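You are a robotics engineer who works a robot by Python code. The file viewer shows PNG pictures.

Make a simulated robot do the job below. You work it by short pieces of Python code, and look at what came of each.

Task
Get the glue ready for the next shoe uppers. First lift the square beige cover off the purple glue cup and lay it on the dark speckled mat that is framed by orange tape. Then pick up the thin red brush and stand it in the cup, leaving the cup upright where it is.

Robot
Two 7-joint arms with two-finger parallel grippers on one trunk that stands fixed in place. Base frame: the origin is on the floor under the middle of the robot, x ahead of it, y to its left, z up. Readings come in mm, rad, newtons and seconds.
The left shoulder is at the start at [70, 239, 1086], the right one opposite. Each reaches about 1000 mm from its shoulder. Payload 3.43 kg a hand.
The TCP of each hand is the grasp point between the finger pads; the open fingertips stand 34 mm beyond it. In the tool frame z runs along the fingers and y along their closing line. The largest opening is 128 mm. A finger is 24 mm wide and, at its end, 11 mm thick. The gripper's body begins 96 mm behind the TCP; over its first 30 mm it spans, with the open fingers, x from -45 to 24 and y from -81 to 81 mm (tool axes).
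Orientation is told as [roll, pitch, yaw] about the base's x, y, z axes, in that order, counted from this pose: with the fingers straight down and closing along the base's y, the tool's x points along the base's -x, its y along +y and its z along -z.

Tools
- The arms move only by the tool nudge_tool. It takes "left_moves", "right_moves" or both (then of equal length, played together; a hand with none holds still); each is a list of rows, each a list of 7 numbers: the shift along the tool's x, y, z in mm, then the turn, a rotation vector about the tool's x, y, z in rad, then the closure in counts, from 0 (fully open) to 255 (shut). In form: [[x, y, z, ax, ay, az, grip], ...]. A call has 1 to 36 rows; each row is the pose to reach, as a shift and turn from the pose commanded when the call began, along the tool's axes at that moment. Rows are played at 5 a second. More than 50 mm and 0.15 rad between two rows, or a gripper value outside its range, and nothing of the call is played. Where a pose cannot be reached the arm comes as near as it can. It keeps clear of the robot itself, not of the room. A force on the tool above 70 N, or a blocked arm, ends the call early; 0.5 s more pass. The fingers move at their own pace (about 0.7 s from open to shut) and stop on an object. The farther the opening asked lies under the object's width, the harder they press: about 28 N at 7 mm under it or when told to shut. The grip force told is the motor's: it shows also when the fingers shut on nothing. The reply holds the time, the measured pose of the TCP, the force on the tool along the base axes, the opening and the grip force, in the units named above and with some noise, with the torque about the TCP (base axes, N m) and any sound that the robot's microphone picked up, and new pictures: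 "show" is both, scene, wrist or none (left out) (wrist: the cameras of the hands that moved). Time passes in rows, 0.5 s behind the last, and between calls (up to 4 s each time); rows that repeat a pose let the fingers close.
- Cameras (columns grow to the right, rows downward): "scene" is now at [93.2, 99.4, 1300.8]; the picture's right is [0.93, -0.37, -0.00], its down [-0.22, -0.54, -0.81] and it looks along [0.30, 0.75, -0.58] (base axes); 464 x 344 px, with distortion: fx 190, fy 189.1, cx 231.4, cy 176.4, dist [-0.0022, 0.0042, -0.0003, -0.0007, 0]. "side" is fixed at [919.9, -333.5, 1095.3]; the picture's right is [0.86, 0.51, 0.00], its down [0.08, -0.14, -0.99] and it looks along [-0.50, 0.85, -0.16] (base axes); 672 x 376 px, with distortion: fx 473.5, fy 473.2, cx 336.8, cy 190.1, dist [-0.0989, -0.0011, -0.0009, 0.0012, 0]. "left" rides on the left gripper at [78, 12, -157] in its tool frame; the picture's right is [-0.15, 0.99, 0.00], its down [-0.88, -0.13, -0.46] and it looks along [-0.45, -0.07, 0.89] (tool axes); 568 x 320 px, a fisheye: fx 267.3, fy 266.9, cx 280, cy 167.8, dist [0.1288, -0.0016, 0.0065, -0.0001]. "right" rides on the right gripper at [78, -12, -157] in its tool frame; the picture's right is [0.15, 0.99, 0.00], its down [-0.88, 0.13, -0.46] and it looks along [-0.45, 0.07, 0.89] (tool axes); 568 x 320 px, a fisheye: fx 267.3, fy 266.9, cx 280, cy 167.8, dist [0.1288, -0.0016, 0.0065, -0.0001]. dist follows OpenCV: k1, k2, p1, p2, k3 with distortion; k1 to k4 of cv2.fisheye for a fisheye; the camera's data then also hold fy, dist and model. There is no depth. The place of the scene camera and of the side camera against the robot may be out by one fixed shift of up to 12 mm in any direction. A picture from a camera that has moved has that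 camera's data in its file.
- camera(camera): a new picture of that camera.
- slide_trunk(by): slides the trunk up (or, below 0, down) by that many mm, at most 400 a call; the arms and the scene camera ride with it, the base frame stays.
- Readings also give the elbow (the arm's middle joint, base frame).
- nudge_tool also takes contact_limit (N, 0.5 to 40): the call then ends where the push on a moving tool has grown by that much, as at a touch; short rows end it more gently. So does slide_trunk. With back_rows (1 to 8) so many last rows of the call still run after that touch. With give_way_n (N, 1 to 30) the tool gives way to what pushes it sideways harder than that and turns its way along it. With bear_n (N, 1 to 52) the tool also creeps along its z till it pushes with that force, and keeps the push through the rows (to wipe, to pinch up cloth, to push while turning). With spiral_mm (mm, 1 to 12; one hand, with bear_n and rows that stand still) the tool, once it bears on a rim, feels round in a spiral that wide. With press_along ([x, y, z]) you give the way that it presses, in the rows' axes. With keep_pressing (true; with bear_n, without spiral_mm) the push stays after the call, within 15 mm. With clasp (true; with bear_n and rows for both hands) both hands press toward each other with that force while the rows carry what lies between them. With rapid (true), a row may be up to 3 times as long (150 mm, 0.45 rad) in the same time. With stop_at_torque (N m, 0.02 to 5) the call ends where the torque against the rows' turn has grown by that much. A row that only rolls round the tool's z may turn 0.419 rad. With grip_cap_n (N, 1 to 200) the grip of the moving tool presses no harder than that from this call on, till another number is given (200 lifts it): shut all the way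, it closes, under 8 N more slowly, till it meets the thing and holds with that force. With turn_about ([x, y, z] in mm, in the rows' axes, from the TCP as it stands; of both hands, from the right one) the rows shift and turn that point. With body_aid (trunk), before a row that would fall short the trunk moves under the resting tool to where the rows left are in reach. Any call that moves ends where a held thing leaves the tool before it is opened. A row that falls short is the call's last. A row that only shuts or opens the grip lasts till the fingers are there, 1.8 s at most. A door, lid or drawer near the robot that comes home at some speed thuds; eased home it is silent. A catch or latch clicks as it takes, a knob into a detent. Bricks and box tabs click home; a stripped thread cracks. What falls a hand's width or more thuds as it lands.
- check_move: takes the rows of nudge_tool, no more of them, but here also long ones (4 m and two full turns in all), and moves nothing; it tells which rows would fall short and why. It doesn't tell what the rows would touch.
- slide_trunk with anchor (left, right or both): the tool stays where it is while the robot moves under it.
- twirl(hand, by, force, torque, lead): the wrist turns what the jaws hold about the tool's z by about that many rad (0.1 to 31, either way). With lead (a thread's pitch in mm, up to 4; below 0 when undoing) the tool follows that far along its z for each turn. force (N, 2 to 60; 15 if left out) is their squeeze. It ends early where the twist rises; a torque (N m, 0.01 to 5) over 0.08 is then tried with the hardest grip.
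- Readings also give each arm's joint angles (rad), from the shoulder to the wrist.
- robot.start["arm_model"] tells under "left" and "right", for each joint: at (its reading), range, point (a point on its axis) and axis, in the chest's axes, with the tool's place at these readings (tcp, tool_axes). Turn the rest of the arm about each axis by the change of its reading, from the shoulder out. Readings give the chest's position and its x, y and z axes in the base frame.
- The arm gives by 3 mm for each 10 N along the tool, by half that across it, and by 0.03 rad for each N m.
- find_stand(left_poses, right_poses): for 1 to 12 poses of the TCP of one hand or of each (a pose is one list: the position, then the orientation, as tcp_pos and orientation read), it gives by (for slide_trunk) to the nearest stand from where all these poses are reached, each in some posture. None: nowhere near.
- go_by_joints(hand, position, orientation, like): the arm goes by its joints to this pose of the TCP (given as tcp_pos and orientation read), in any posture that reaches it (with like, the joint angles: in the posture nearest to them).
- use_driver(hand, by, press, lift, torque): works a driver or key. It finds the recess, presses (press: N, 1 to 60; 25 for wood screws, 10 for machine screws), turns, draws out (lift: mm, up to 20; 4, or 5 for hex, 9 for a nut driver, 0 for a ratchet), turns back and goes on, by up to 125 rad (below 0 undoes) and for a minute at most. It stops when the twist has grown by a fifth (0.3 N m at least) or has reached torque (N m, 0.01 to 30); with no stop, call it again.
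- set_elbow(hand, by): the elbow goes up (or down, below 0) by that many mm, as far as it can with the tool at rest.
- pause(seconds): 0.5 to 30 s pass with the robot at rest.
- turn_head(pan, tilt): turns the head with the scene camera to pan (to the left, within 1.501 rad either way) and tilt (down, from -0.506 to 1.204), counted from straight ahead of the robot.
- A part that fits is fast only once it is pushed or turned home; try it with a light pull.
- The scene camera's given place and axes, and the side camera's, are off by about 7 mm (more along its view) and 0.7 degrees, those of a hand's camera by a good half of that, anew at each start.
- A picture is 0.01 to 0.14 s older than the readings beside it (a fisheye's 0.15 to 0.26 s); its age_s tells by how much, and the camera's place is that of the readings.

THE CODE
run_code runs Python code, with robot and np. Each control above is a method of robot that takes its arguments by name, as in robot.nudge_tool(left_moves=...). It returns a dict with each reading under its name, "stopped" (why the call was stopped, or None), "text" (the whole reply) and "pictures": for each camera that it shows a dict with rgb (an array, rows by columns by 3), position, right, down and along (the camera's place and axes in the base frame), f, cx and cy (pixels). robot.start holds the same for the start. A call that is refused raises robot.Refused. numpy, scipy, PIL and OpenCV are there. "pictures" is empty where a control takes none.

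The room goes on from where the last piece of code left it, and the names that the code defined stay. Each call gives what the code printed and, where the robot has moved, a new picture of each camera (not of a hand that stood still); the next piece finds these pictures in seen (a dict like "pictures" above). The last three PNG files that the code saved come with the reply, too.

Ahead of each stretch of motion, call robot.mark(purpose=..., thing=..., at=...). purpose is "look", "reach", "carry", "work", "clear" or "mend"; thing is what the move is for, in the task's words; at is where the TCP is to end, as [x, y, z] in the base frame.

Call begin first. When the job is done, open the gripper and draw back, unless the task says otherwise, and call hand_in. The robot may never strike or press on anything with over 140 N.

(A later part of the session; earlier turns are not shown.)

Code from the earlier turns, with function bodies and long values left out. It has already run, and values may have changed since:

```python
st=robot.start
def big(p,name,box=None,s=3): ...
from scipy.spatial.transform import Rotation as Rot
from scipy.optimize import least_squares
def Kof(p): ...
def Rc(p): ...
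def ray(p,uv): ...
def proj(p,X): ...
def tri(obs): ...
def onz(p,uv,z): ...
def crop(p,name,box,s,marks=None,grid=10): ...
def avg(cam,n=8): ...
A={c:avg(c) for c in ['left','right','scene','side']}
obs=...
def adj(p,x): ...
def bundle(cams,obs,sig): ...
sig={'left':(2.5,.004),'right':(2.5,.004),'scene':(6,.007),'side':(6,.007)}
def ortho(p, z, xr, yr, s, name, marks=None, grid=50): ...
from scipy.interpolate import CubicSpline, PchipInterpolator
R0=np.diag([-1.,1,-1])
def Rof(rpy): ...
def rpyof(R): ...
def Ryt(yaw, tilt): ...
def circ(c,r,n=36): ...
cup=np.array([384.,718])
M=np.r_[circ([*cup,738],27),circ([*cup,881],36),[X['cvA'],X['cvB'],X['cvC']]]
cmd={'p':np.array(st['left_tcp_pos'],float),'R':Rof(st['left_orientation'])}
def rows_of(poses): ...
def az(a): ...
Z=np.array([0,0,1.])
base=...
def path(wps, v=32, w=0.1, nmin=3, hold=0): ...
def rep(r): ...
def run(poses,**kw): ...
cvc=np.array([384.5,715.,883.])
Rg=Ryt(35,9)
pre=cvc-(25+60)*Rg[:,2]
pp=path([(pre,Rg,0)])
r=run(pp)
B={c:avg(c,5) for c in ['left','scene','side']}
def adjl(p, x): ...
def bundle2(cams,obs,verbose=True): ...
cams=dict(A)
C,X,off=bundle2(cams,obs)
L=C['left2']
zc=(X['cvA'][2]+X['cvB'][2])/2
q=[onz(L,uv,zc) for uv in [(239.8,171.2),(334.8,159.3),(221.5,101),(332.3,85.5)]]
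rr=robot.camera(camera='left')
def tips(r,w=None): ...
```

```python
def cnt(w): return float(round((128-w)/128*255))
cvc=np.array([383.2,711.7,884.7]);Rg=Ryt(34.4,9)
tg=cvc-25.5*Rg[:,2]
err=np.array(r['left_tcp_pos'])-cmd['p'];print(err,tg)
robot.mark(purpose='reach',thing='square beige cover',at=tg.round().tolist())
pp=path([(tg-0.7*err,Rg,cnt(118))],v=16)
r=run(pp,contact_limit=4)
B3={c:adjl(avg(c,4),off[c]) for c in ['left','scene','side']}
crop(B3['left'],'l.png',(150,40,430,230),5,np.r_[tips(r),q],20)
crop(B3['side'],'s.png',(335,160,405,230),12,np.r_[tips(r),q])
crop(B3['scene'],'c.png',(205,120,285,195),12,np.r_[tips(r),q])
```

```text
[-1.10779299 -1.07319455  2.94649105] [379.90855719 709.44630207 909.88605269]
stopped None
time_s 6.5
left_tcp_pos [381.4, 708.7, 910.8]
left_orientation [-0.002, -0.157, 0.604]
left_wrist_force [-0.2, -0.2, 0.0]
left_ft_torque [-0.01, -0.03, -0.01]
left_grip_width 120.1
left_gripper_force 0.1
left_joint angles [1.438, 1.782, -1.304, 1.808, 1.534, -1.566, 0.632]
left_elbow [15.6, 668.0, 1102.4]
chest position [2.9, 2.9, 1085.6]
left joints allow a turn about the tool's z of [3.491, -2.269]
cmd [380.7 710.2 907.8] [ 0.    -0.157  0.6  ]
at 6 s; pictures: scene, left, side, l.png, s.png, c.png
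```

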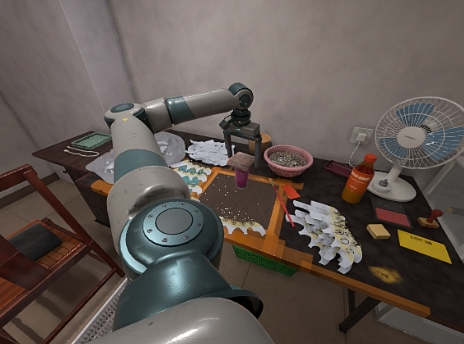

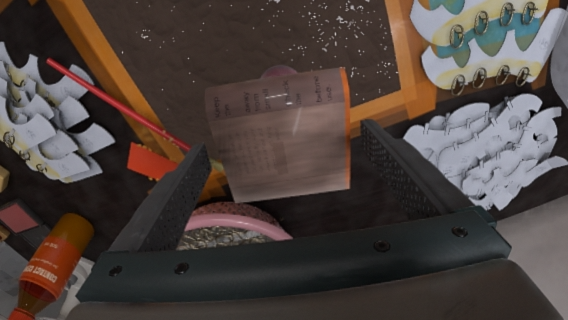

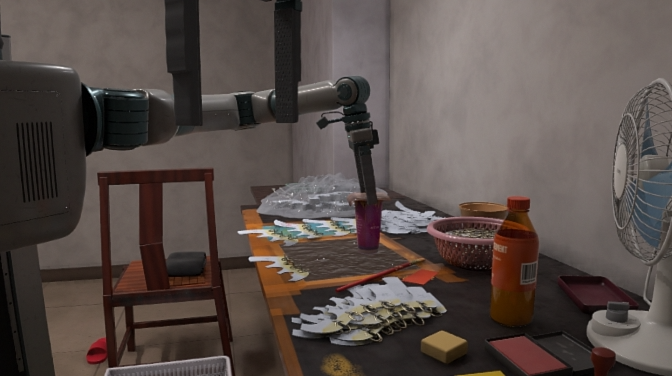

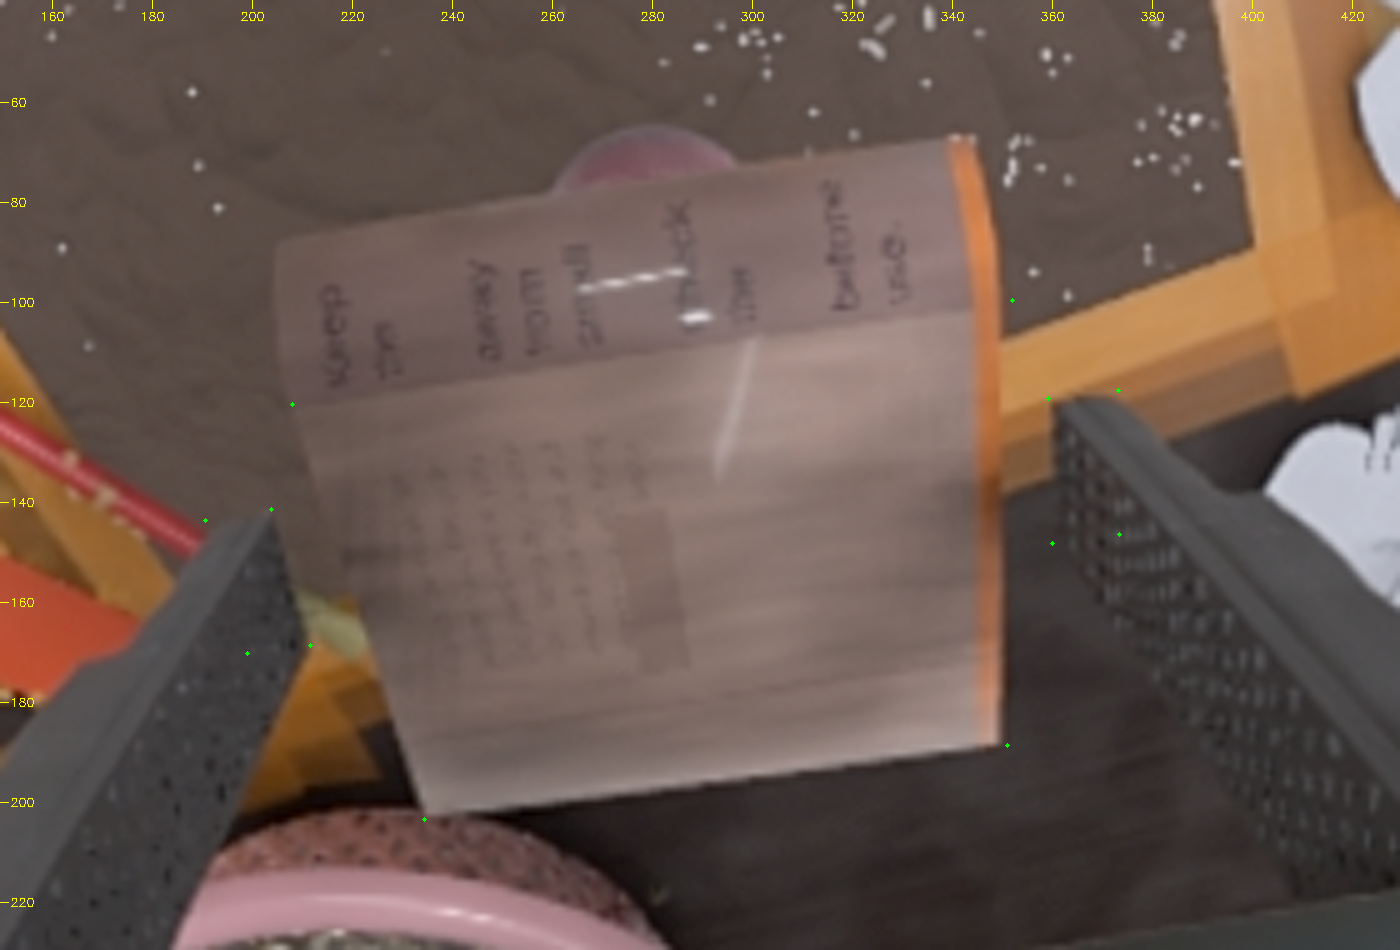

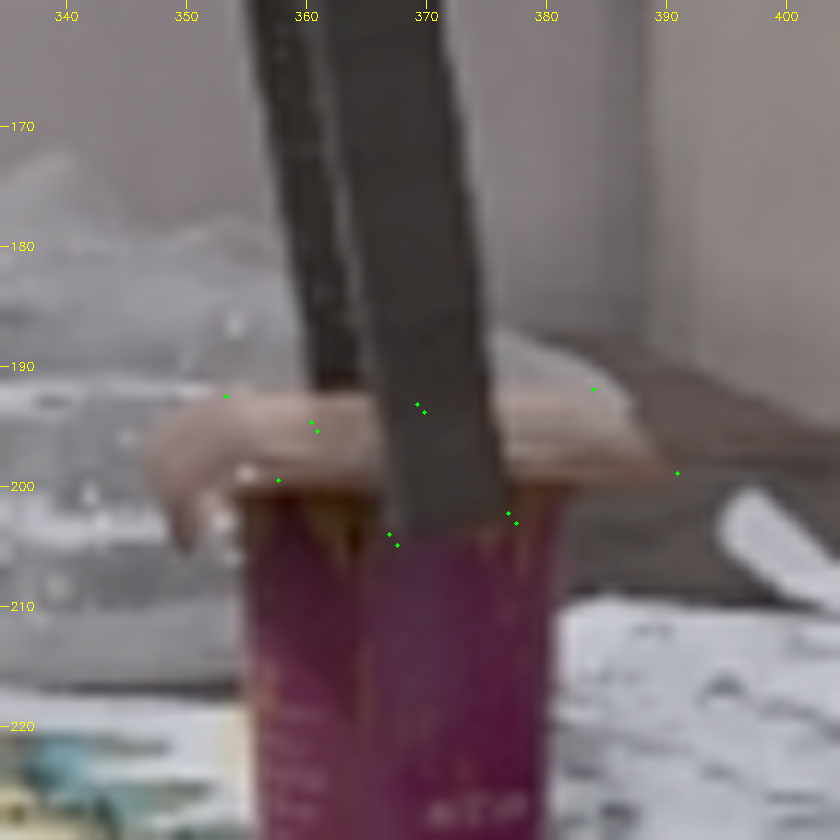

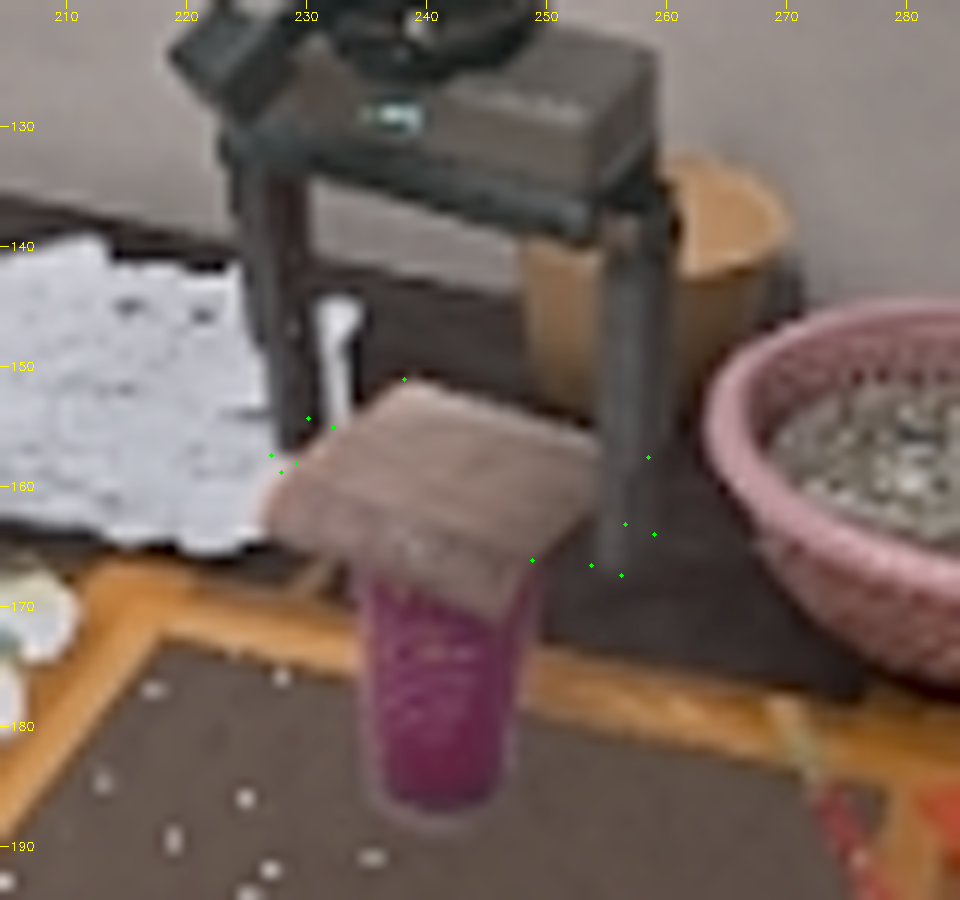

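```python
p1=cmd['p']+1.0*Rg[:,2]
r=run([(p1,Rg,cnt(110)),(p1,Rg,cnt(102)),(p1,Rg,cnt(90))],grip_cap_n=6)
B4={c:adjl(avg(c,3),off[c]) for c in ['left','side']}
crop(B4['left'],'l.png',(150,40,430,230),4,np.r_[tips(r),q],20)
crop(B4['side'],'s.png',(335,170,405,260),9,np.r_[tips(r),q])
```

```text
stopped None
time_s 8.2
left_tcp_pos [381.4, 708.8, 910.4]
left_orientation [0.0, -0.156, 0.594]
left_wrist_force [-0.7, -0.4, 0.6]
left_ft_torque [0.02, -0.01, -0.05]
left_grip_width 99.8
left_gripper_force 4.6
left_joint angles [1.435, 1.78, -1.304, 1.805, 1.536, -1.566, 0.623]
left_elbow [16.1, 666.0, 1100.5]
chest position [2.8, 2.7, 1085.6]
left_mean force [-0.11, 0.05, -0.15]
right_mean force [-0.26, -0.02, 0.25]
left joints allow a turn about the tool's z of [3.491, -2.269]
cmd [380.8 710.3 906.8] [ 0.    -0.157  0.6  ]
at 8 s; pictures: scene, left, side, l.png, s.png
```

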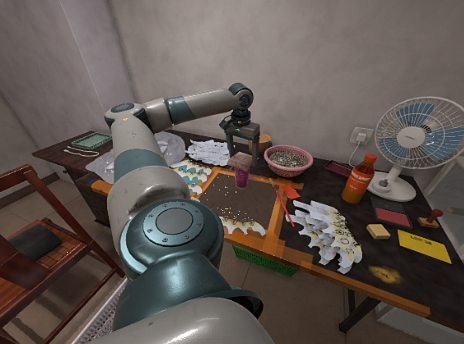

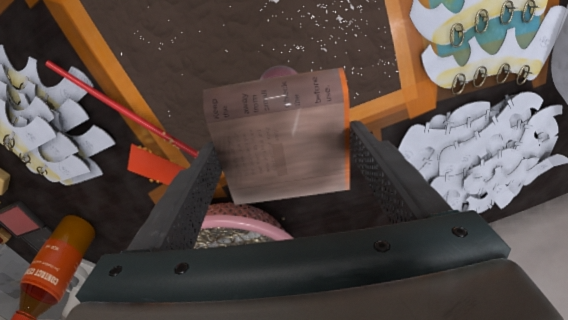

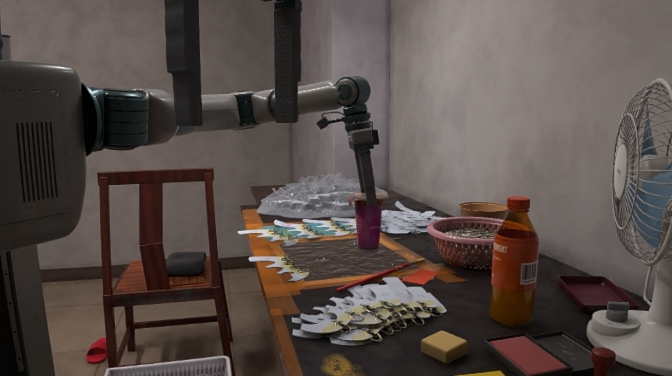

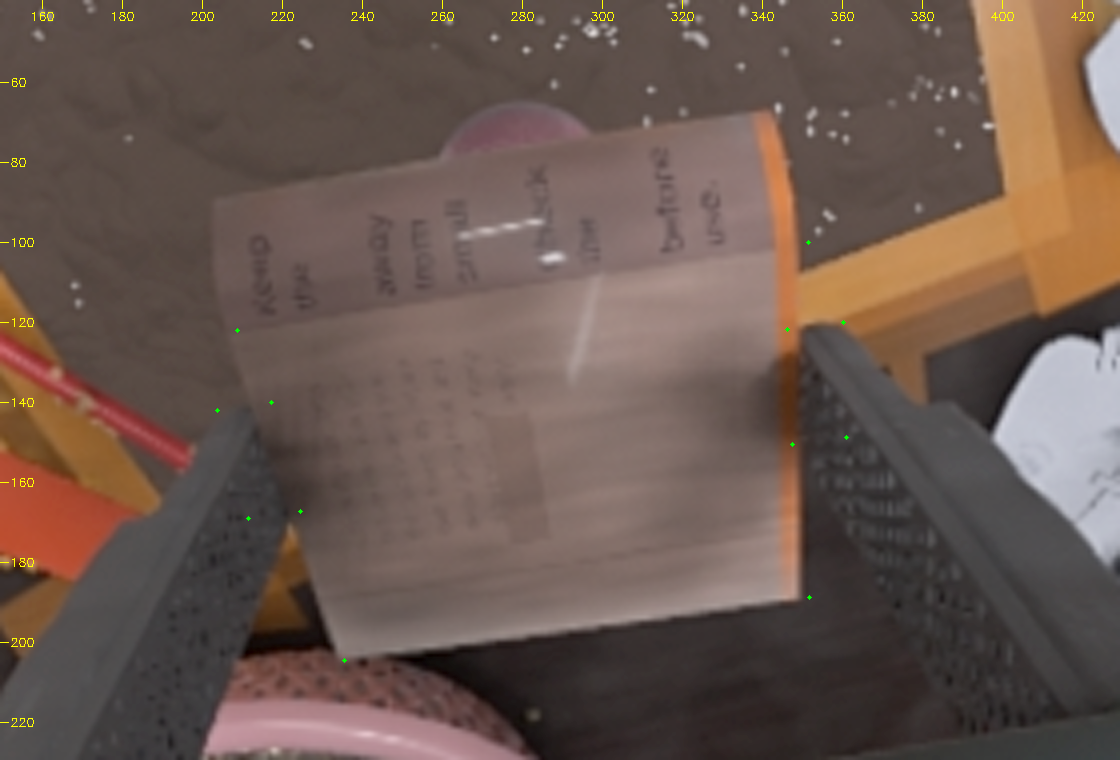

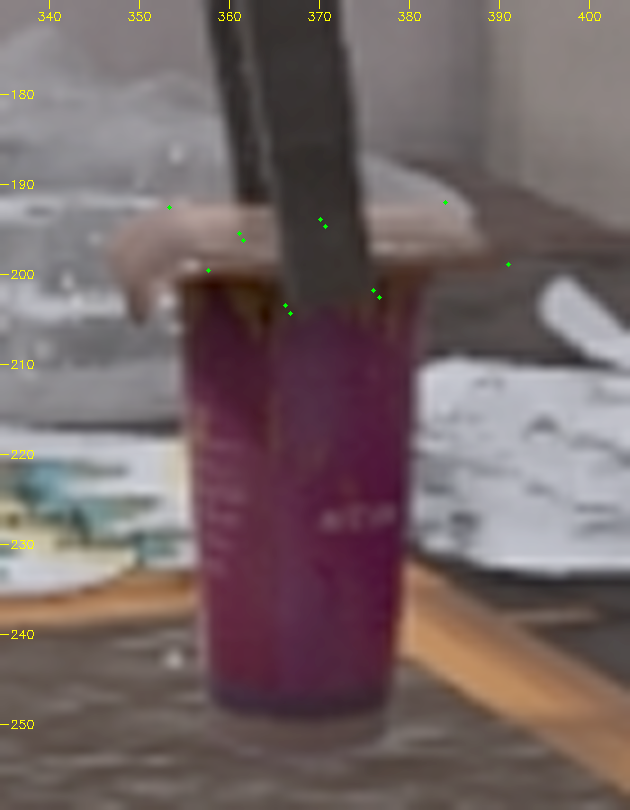

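```python
g=cmd['g'];Rp=Ryt(58,0);cup=np.array([383.,715])
pl=np.array([376.,588,741+34+1.])
p0=cmd['p'].copy()
pp=path([(p0+[0,0,30],Rg,g),(np.array([380,680,955.]),Ryt(40,7),g),(np.array([377,612,948.]),Ryt(54,2),g),(np.array([376,588,895.]),Rp,g),(pl+[0,0,15],Rp,g)],v=24,w=.08)
# clearance of cover and fingertips to the cup
loc=[Rg.T@(cvc+a*az(34.4)+b*az(124.4)-Z*(16 if a<-45 else 3)-np.array([381.4,708.8,910.4])) for a in np.linspace(-52,52,9) for b in np.linspace(-51,51,9)]+[[a,b,34] for a in(-12,12) for b in(-62,-50,50,62)]
for p,R,_ in pp:
    W=p+np.array(loc)@R.T;d=np.hypot(np.maximum(0,np.linalg.norm(W[:,:2]-cup,axis=1)-37),np.maximum(0,W[:,2]-882))
    print(p.round(),d.min().round(1))
ck=robot.check_move(left_moves=rows_of(pp))['text'];print(ck)
if 'every row' in ck:
    robot.mark(purpose='carry',thing='square beige cover',at=pl.tolist())
    r=run(pp)
    B5={c:adjl(avg(c,4),off[c]) for c in ['left','scene','side']}
    crop(B5['left'],'l.png',(0,0,568,280),3,None,20)
    crop(B5['side'],'s.png',(290,180,420,300),9,tips(r))
    crop(B5['scene'],'c.png',(195,140,315,245),9,tips(r))
```

```text
[381. 710. 913.] 2.1
[381. 710. 931.] 17.6
[381. 699. 949.] 32.3
[380. 676. 955.] 38.1
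[379. 656. 954.] 39.4
[378. 635. 952.] 36.7
[377. 614. 949.] 31.7
[376. 598. 932.] 19.5
[376. 590. 910.] 22.8
[376. 588. 886.] 25.1
[376. 588. 862.] 25.1
[376. 588. 839.] 25.1
[376. 588. 815.] 25.1
[376. 588. 797.] 25.1
[376. 588. 791.] 25.1
every row is in reach
stopped None
time_s 11.6
left_tcp_pos [375.8, 586.5, 793.3]
left_orientation [0.002, 0.001, 1.012]
left_wrist_force [0.1, 0.2, -0.3]
left_ft_torque [-0.03, -0.02, -0.04]
left_grip_width 99.8
left_gripper_force 4.3
left_joint angles [1.283, 1.693, -1.473, 2.04, 1.511, -1.388, 1.368]
left_elbow [53.1, 671.1, 1093.1]
chest position [3.1, 2.7, 1085.5]
left joints allow a turn about the tool's z of [4.363, -1.571]
cmd [376. 588. 791.] [0.    0.    1.012]
at 12 s; pictures: scene, left, side, l.png, s.png, c.png
```

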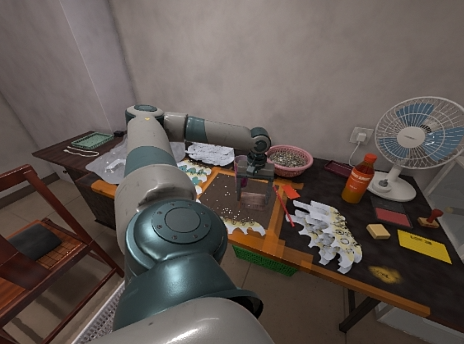

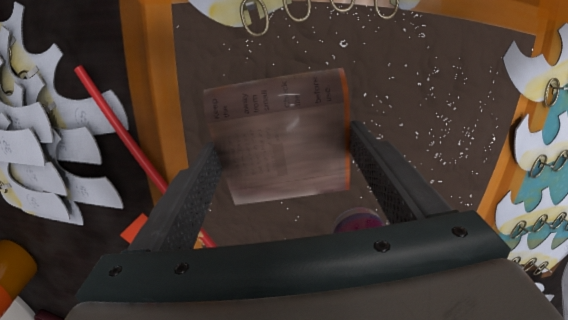

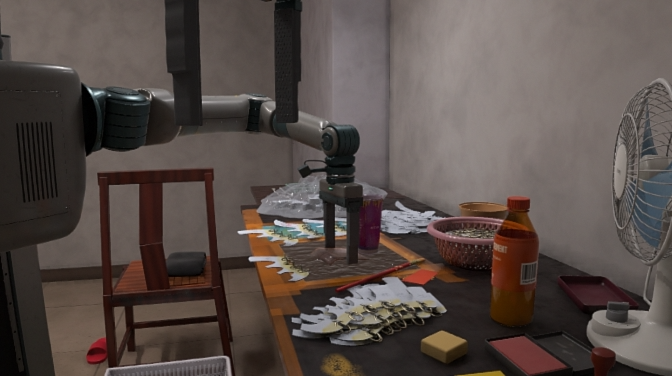

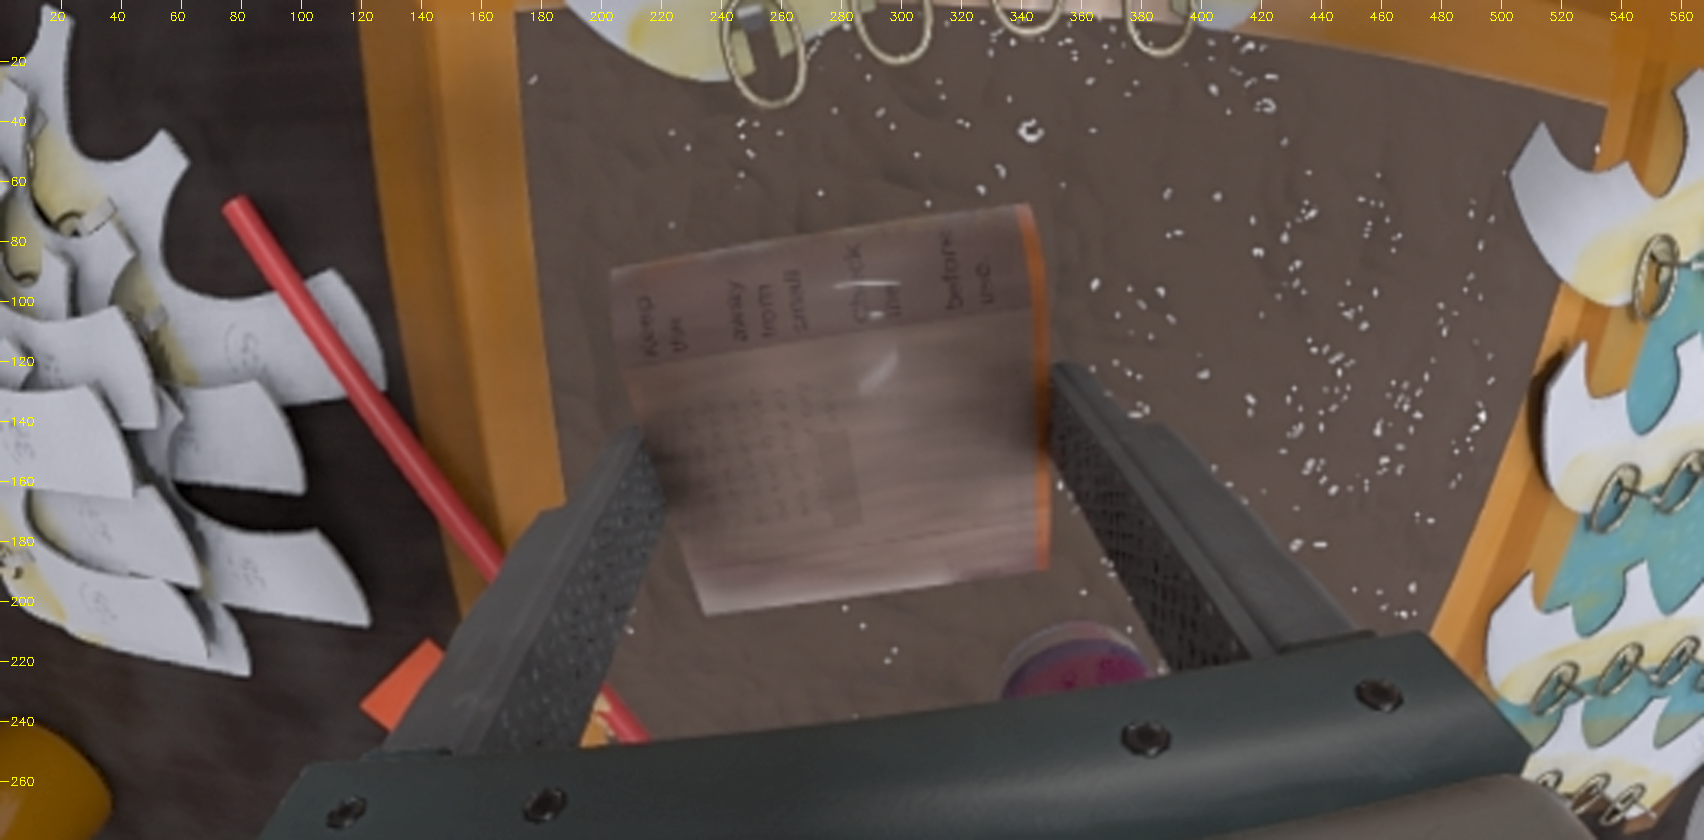

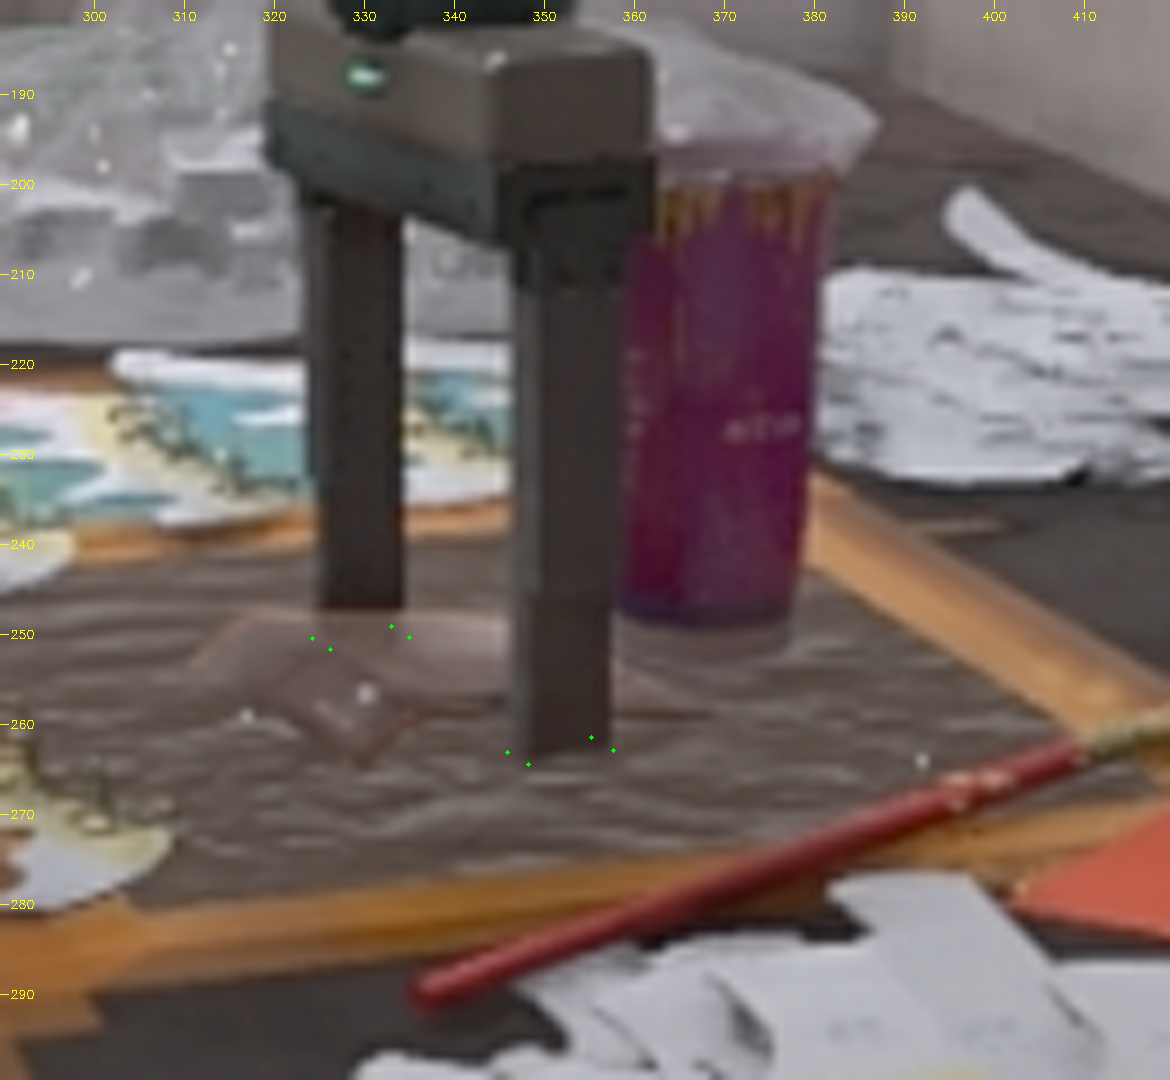

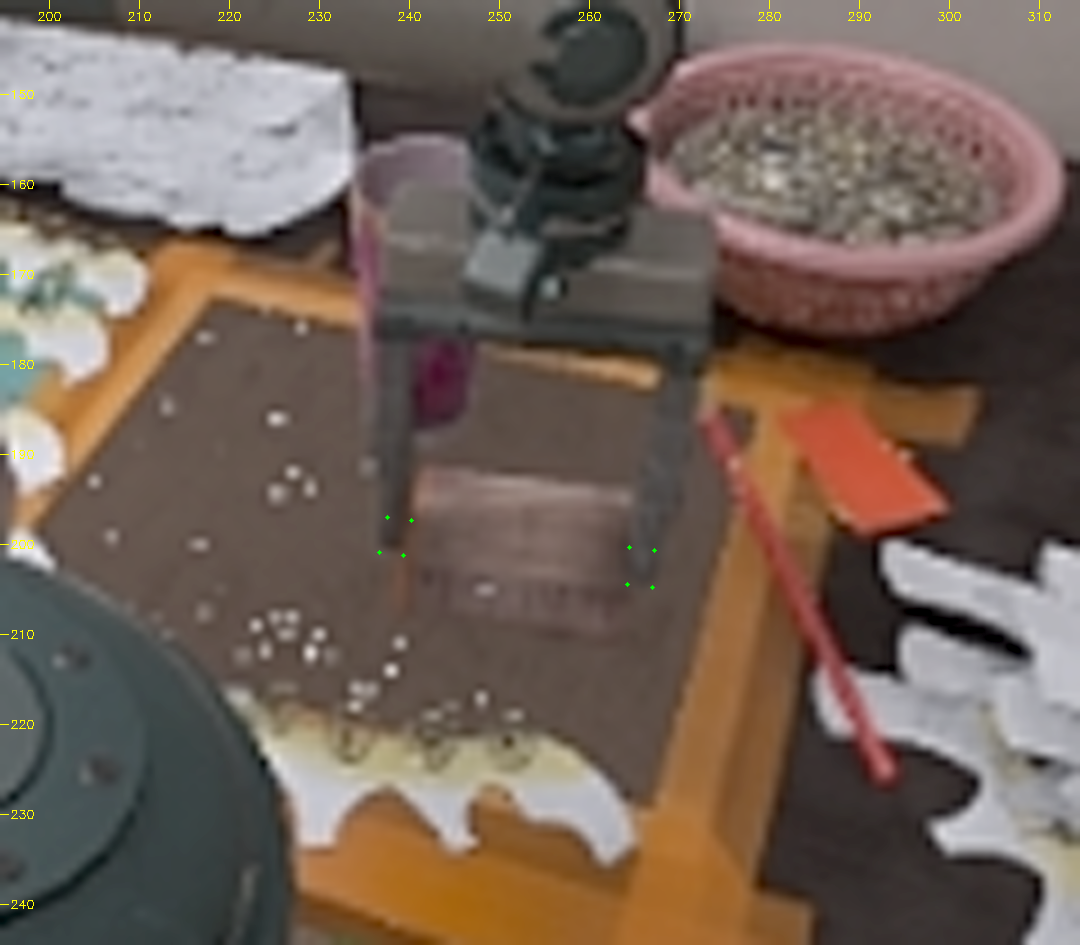

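```python
p0=cmd['p'].copy()
r=run([(p0-Z*d,Rp,g) for d in [4,8.5,12.5,15,16.5,18,19.5,21]],contact_limit=2)
print(r['text'])
B6={c:adjl(avg(c,4),off[c]) for c in ['left','side']}
crop(B6['left'],'l.png',(0,0,568,280),3,None,20)
crop(B6['side'],'s.png',(290,180,420,300),9,tips(r))
```

```text
stopped stopped in row 8 (left hand): the force on the tool changed by as much as was asked; the commanded pose now lies on the row's line, as far along as the tool got
time_s 13.9
left_tcp_pos [376.2, 585.8, 774.5]
left_orientation [0.0, 0.001, 1.012]
left_wrist_force [-1.0, 0.4, 1.9]
left_ft_torque [-0.03, -0.02, -0.03]
left_grip_width 99.5
left_gripper_force 4.7
left_joint angles [1.253, 1.684, -1.497, 2.032, 1.489, -1.337, 1.372]
left_elbow [56.0, 670.4, 1095.4]
chest position [2.9, 2.6, 1085.5]
left joints allow a turn about the tool's z of [4.363, -1.571]
stopped in row 8 (left hand) the force on the tool changed by as much as was asked; the commanded pose now lies on the row's line, as far along as the tool got
cmd [376.2 585.8 774.5] [0.000e+00 1.000e-03 1.012e+00]
time_s: 13.9
left_tcp_pos: [376.2, 585.8, 774.5]
left_orientation: [0.0, 0.001, 1.012]
left_wrist_force: [-1.0, 0.4, 1.9]
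left_ft_torque: [-0.03, -0.02, -0.03]
left_grip_width: 99.5
left_gripper_force: 4.7
left_joint angles: [1.253, 1.684, -1.497, 2.032, 1.489, -1.337, 1.372]
left_elbow: [56.0, 670.4, 1095.4]
right_tcp_pos: [601.5, 18.7, 1110.7]
right_orientation: [-0.002, 0.001, -0.002]
right_wrist_force: [0.2, 0.0, 0.9]
right_ft_torque: [0.0, -0.01, 0.01]
right_grip_width: 127.7
right_gripper_force: 0.1
right_joint angles: [1.939, 0.162, -1.408, 1.335, -1.258, 1.861, -1.894]
right_elbow: [465.5, -278.7, 1242.7]
left joints allow a turn about the tool's z of: [4.363, -1.571]
trunk travel left (down, up): [-566.0, 374.0]
chest position: [2.9, 2.6, 1085.5]
chest axes: [[1.0, 0.0, -0.003], [-0.0001, 1.0, -0.0021], [0.003, 0.0021, 1.0]]
head pan, tilt: [1.192, 0.621]
stopped in row 8 (left hand): the force on the tool changed by as much as was asked; the commanded pose now lies on the row's line, as far along as the tool got
at 14 s; pictures: scene, left, side, l.png, s.png
```

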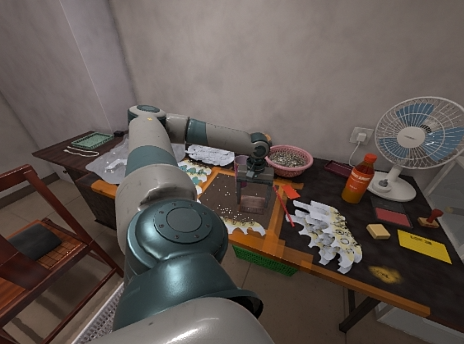

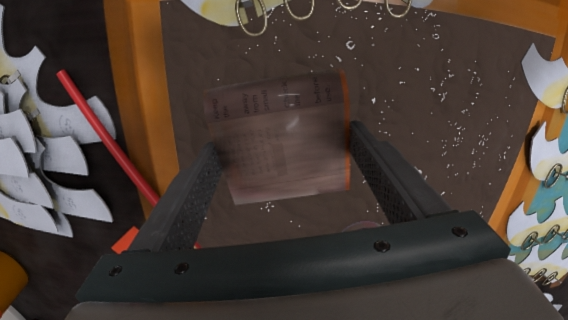

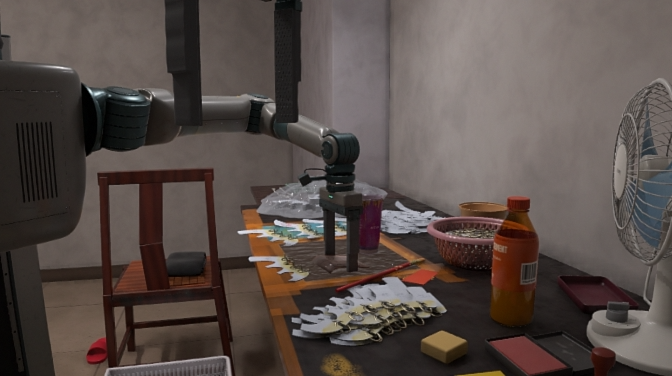

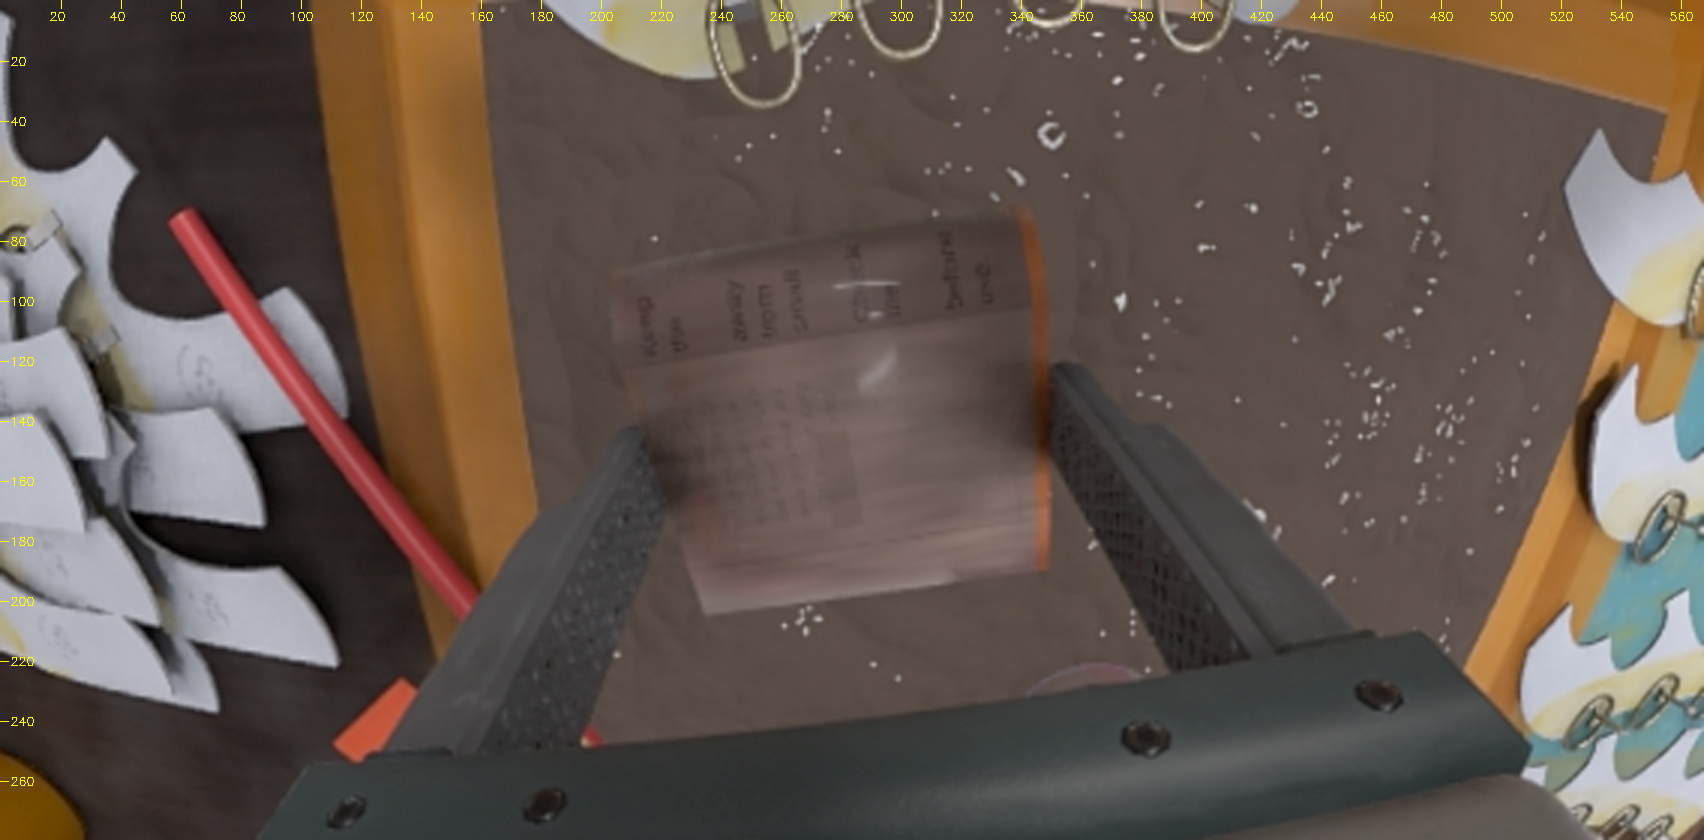

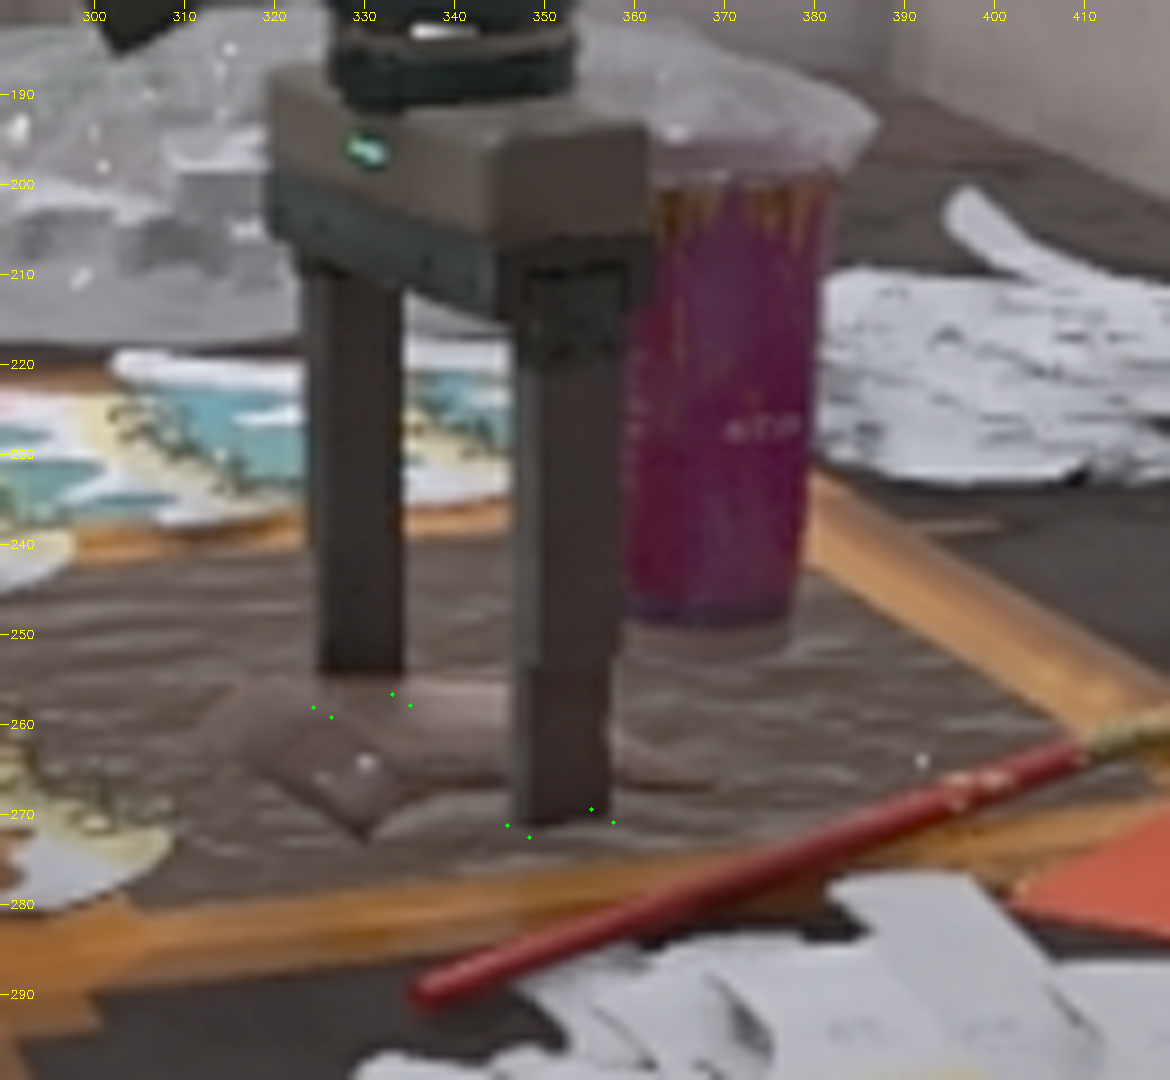

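```python
raw6=avg('left',4);cams['left6']=raw6
obs['b_end']['left6']=(60.3,71.3);obs['card1']['left6']=(134,225.5);obs['card2']['left6']=(110.5,248)
obs['mat4']={'left6':(555,37.5),'scene':(198.7,198.7)}
C,X,off=bundle2(cams,obs)
# basket rim outer outline
lp=[(398,215),(403,198),(436,152.5),(453,147),(474,144.5),(495,150),(508,163),(513.5,180),(511,198),(505,214)]
sp=[(427,229)]
cp=[(263.5,155),(267,149.5),(274,145.7),(290,144.8),(300,147),(308,152.5),(312.6,160)]
def f(x):
    out=[]
    for c,l in [('left',lp),('scene',cp)]:
        for uv in l:
            o,d=ray(C[c],uv);Q=o+d*(x[2]-o[2])/d[2];out.append(np.linalg.norm(Q[:2]-x[:2])-x[3])
    return out
s=least_squares(f,[645,750,825,120]);bask=s.x;print('basket',bask.round(1),s.fun.round(1))
print('tip to basket centre',np.linalg.norm(X['b_tip'][:2]-bask[:2]))
print('chair',tri([(C['side'],(212,168)),(C['scene'],(31,166))]))
L6=C['left6']
for uv in [(60.3,71.3),(97,125),(130,170),(152,198)]: print(onz(L6,uv,747))
d=X['b_fer']-X['b_end'];print(np.degrees(np.arctan2(d[1],d[0])),np.linalg.norm(X['b_tip']-X['b_end']))
print('tabs',tri([(L6,(113,222)),(C['left'],(332,152))]),tri([(L6,(93,188.5)),(C['left'],(311.5,144.5))]),tri([(L6,(88,175)),(C['left'],(305.7,142.8))]),tri([(L6,(71,135.5)),(C['left'],(284.5,134.5))]),tri([(L6,(95.5,95.3)),(C['left'],(279.7,109.5))]))
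M=np.r_[circ(bask[:3],bask[3],60),circ([*cup,741],26.5),circ([*cup,883],36),np.linspace(X['b_end'],X['b_tip'],16)]
crop(C['side'],'s.png',(320,180,540,300),7,M)
crop(C['left'],'l.png',(240,0,568,240),4,M,20)
crop(L6,'l6.png',(0,0,420,280),4,M,20)
```

```text
left [-1.   0.7 -0.2] [-0.11  0.3   0.25]
right [1.  2.7 1.4] [-0.22 -0.12  0.05]
scene [ 1.9 11.3 -0.7] [-0.38 -0.15 -0.62]
side [-5.   3.5  2.5] [ 0.07 -0.24  0.28]
b_end [463.  424.9 744.7] [[0.2, -0.2], [0.3, 0.2], [0.2, 0.1], [0.1, 0.5], [-0.1, -0.1]]
b_tip [535.7 719.3 738.5] [[0.3, 0.5], [-0.1, -0.3], [-0.2, 0.1], [-0.2, 0.2]]
b_fer [521.5 659.  744.2] [[0.1, 0.3], [-0.5, -0.8], [-0.5, 0.0], [0.4, -0.4], [0.2, 0.3]]
card1 [543.6 556.3 737.8] [[0.1, 0.3], [0.1, 0.4], [-0.5, 0.3], [-0.4, -0.4], [0.0, -0.2], [-0.0, -0.0]]
card2 [595.  555.8 738.5] [[-0.1, -0.2], [0.0, 0.2], [0.1, -0.1], [-0.1, -0.3], [0.0, 0.1], [-0.0, -0.1]]
card3 [597.3 640.7 740.2] [[0.1, 0.2], [0.0, -0.1], [-0.1, 0.7]]
card4 [555.4 646.5 739. ] [[-0.2, 0.1], [-0.0, -0.1], [-0.2, -0.1]]
mat1 [369.6 451.7 738.8] [[-0.3, -0.2], [0.0, 0.0], [-0.2, -0.2], [0.4, 0.1]]
mat2 [550.3 654.1 737.6] [[0.2, 0.0], [0.2, 0.2], [0.0, 0.1]]
cvA [454.2 701.5 882.7] [[-0.1, 0.3], [0.1, -0.2], [-0.1, -0.4], [0.1, -0.3]]
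cvB [397.2 786.1 881.7] [[0.3, -0.4], [1.9, -0.0], [-0.2, -0.2], [-0.4, -0.2]]
cvC [370.7 644.3 867.1] [[-0.5, -0.3], [-0.6, -0.1], [0.3, -0.3], [0.2, 0.5]]
mat3 [317.3 860.3 733.2] [[-0.0, 0.0], [-0.1, -0.0]]
tp1 [312.4 924.8 734.3] [[-0.0, 0.0], [-0.0, -0.0]]
tp2 [345.4 898.5 737.5] [[-0.0, 0.1], [-0.1, -0.1]]
mat4 [171.6 634.3 775.2] [[0.2, 0.1], [0.5, 3.7]]
basket [648.3 753.5 824.7 119.8] [-3.  -2.6 10.4  4.8  0.4 -2.4 -2.8  0.5  2.8  8.3 -1.3 -9.6 -5.6  2.2
  5.6 -5.2 -2.7]
tip to basket centre 117.64712387910551
chair (array([-409.4,  961.4,  881.6]), [[-0.6, 0.5], [0.3, -0.7]])
[461.3 426.3 747. ]
[473.3 474.9 747. ]
[484.5 518.4 747. ]
[492.1 548.3 747. ]
75.95122862209267 303.32678072430167
tabs (array([543.6, 538.2, 750.9]), [[0.2, 0.2], [-0.1, -0.0]]) (array([523.7, 504.2, 752.7]), [[-0.3, -0.5], [0.3, 0.1]]) (array([520.7, 493.9, 747.7]), [[0.3, 0.5], [-0.2, -0.1]]) (array([501.8, 460.7, 744.9]), [[-0.3, -0.8], [0.4, 0.2]]) (array([457.6, 458.4, 741.5]), [[-0.0, -0.2], [0.1, 0.0]])
at 14 s; pictures: s.png, l.png, l6.png
```

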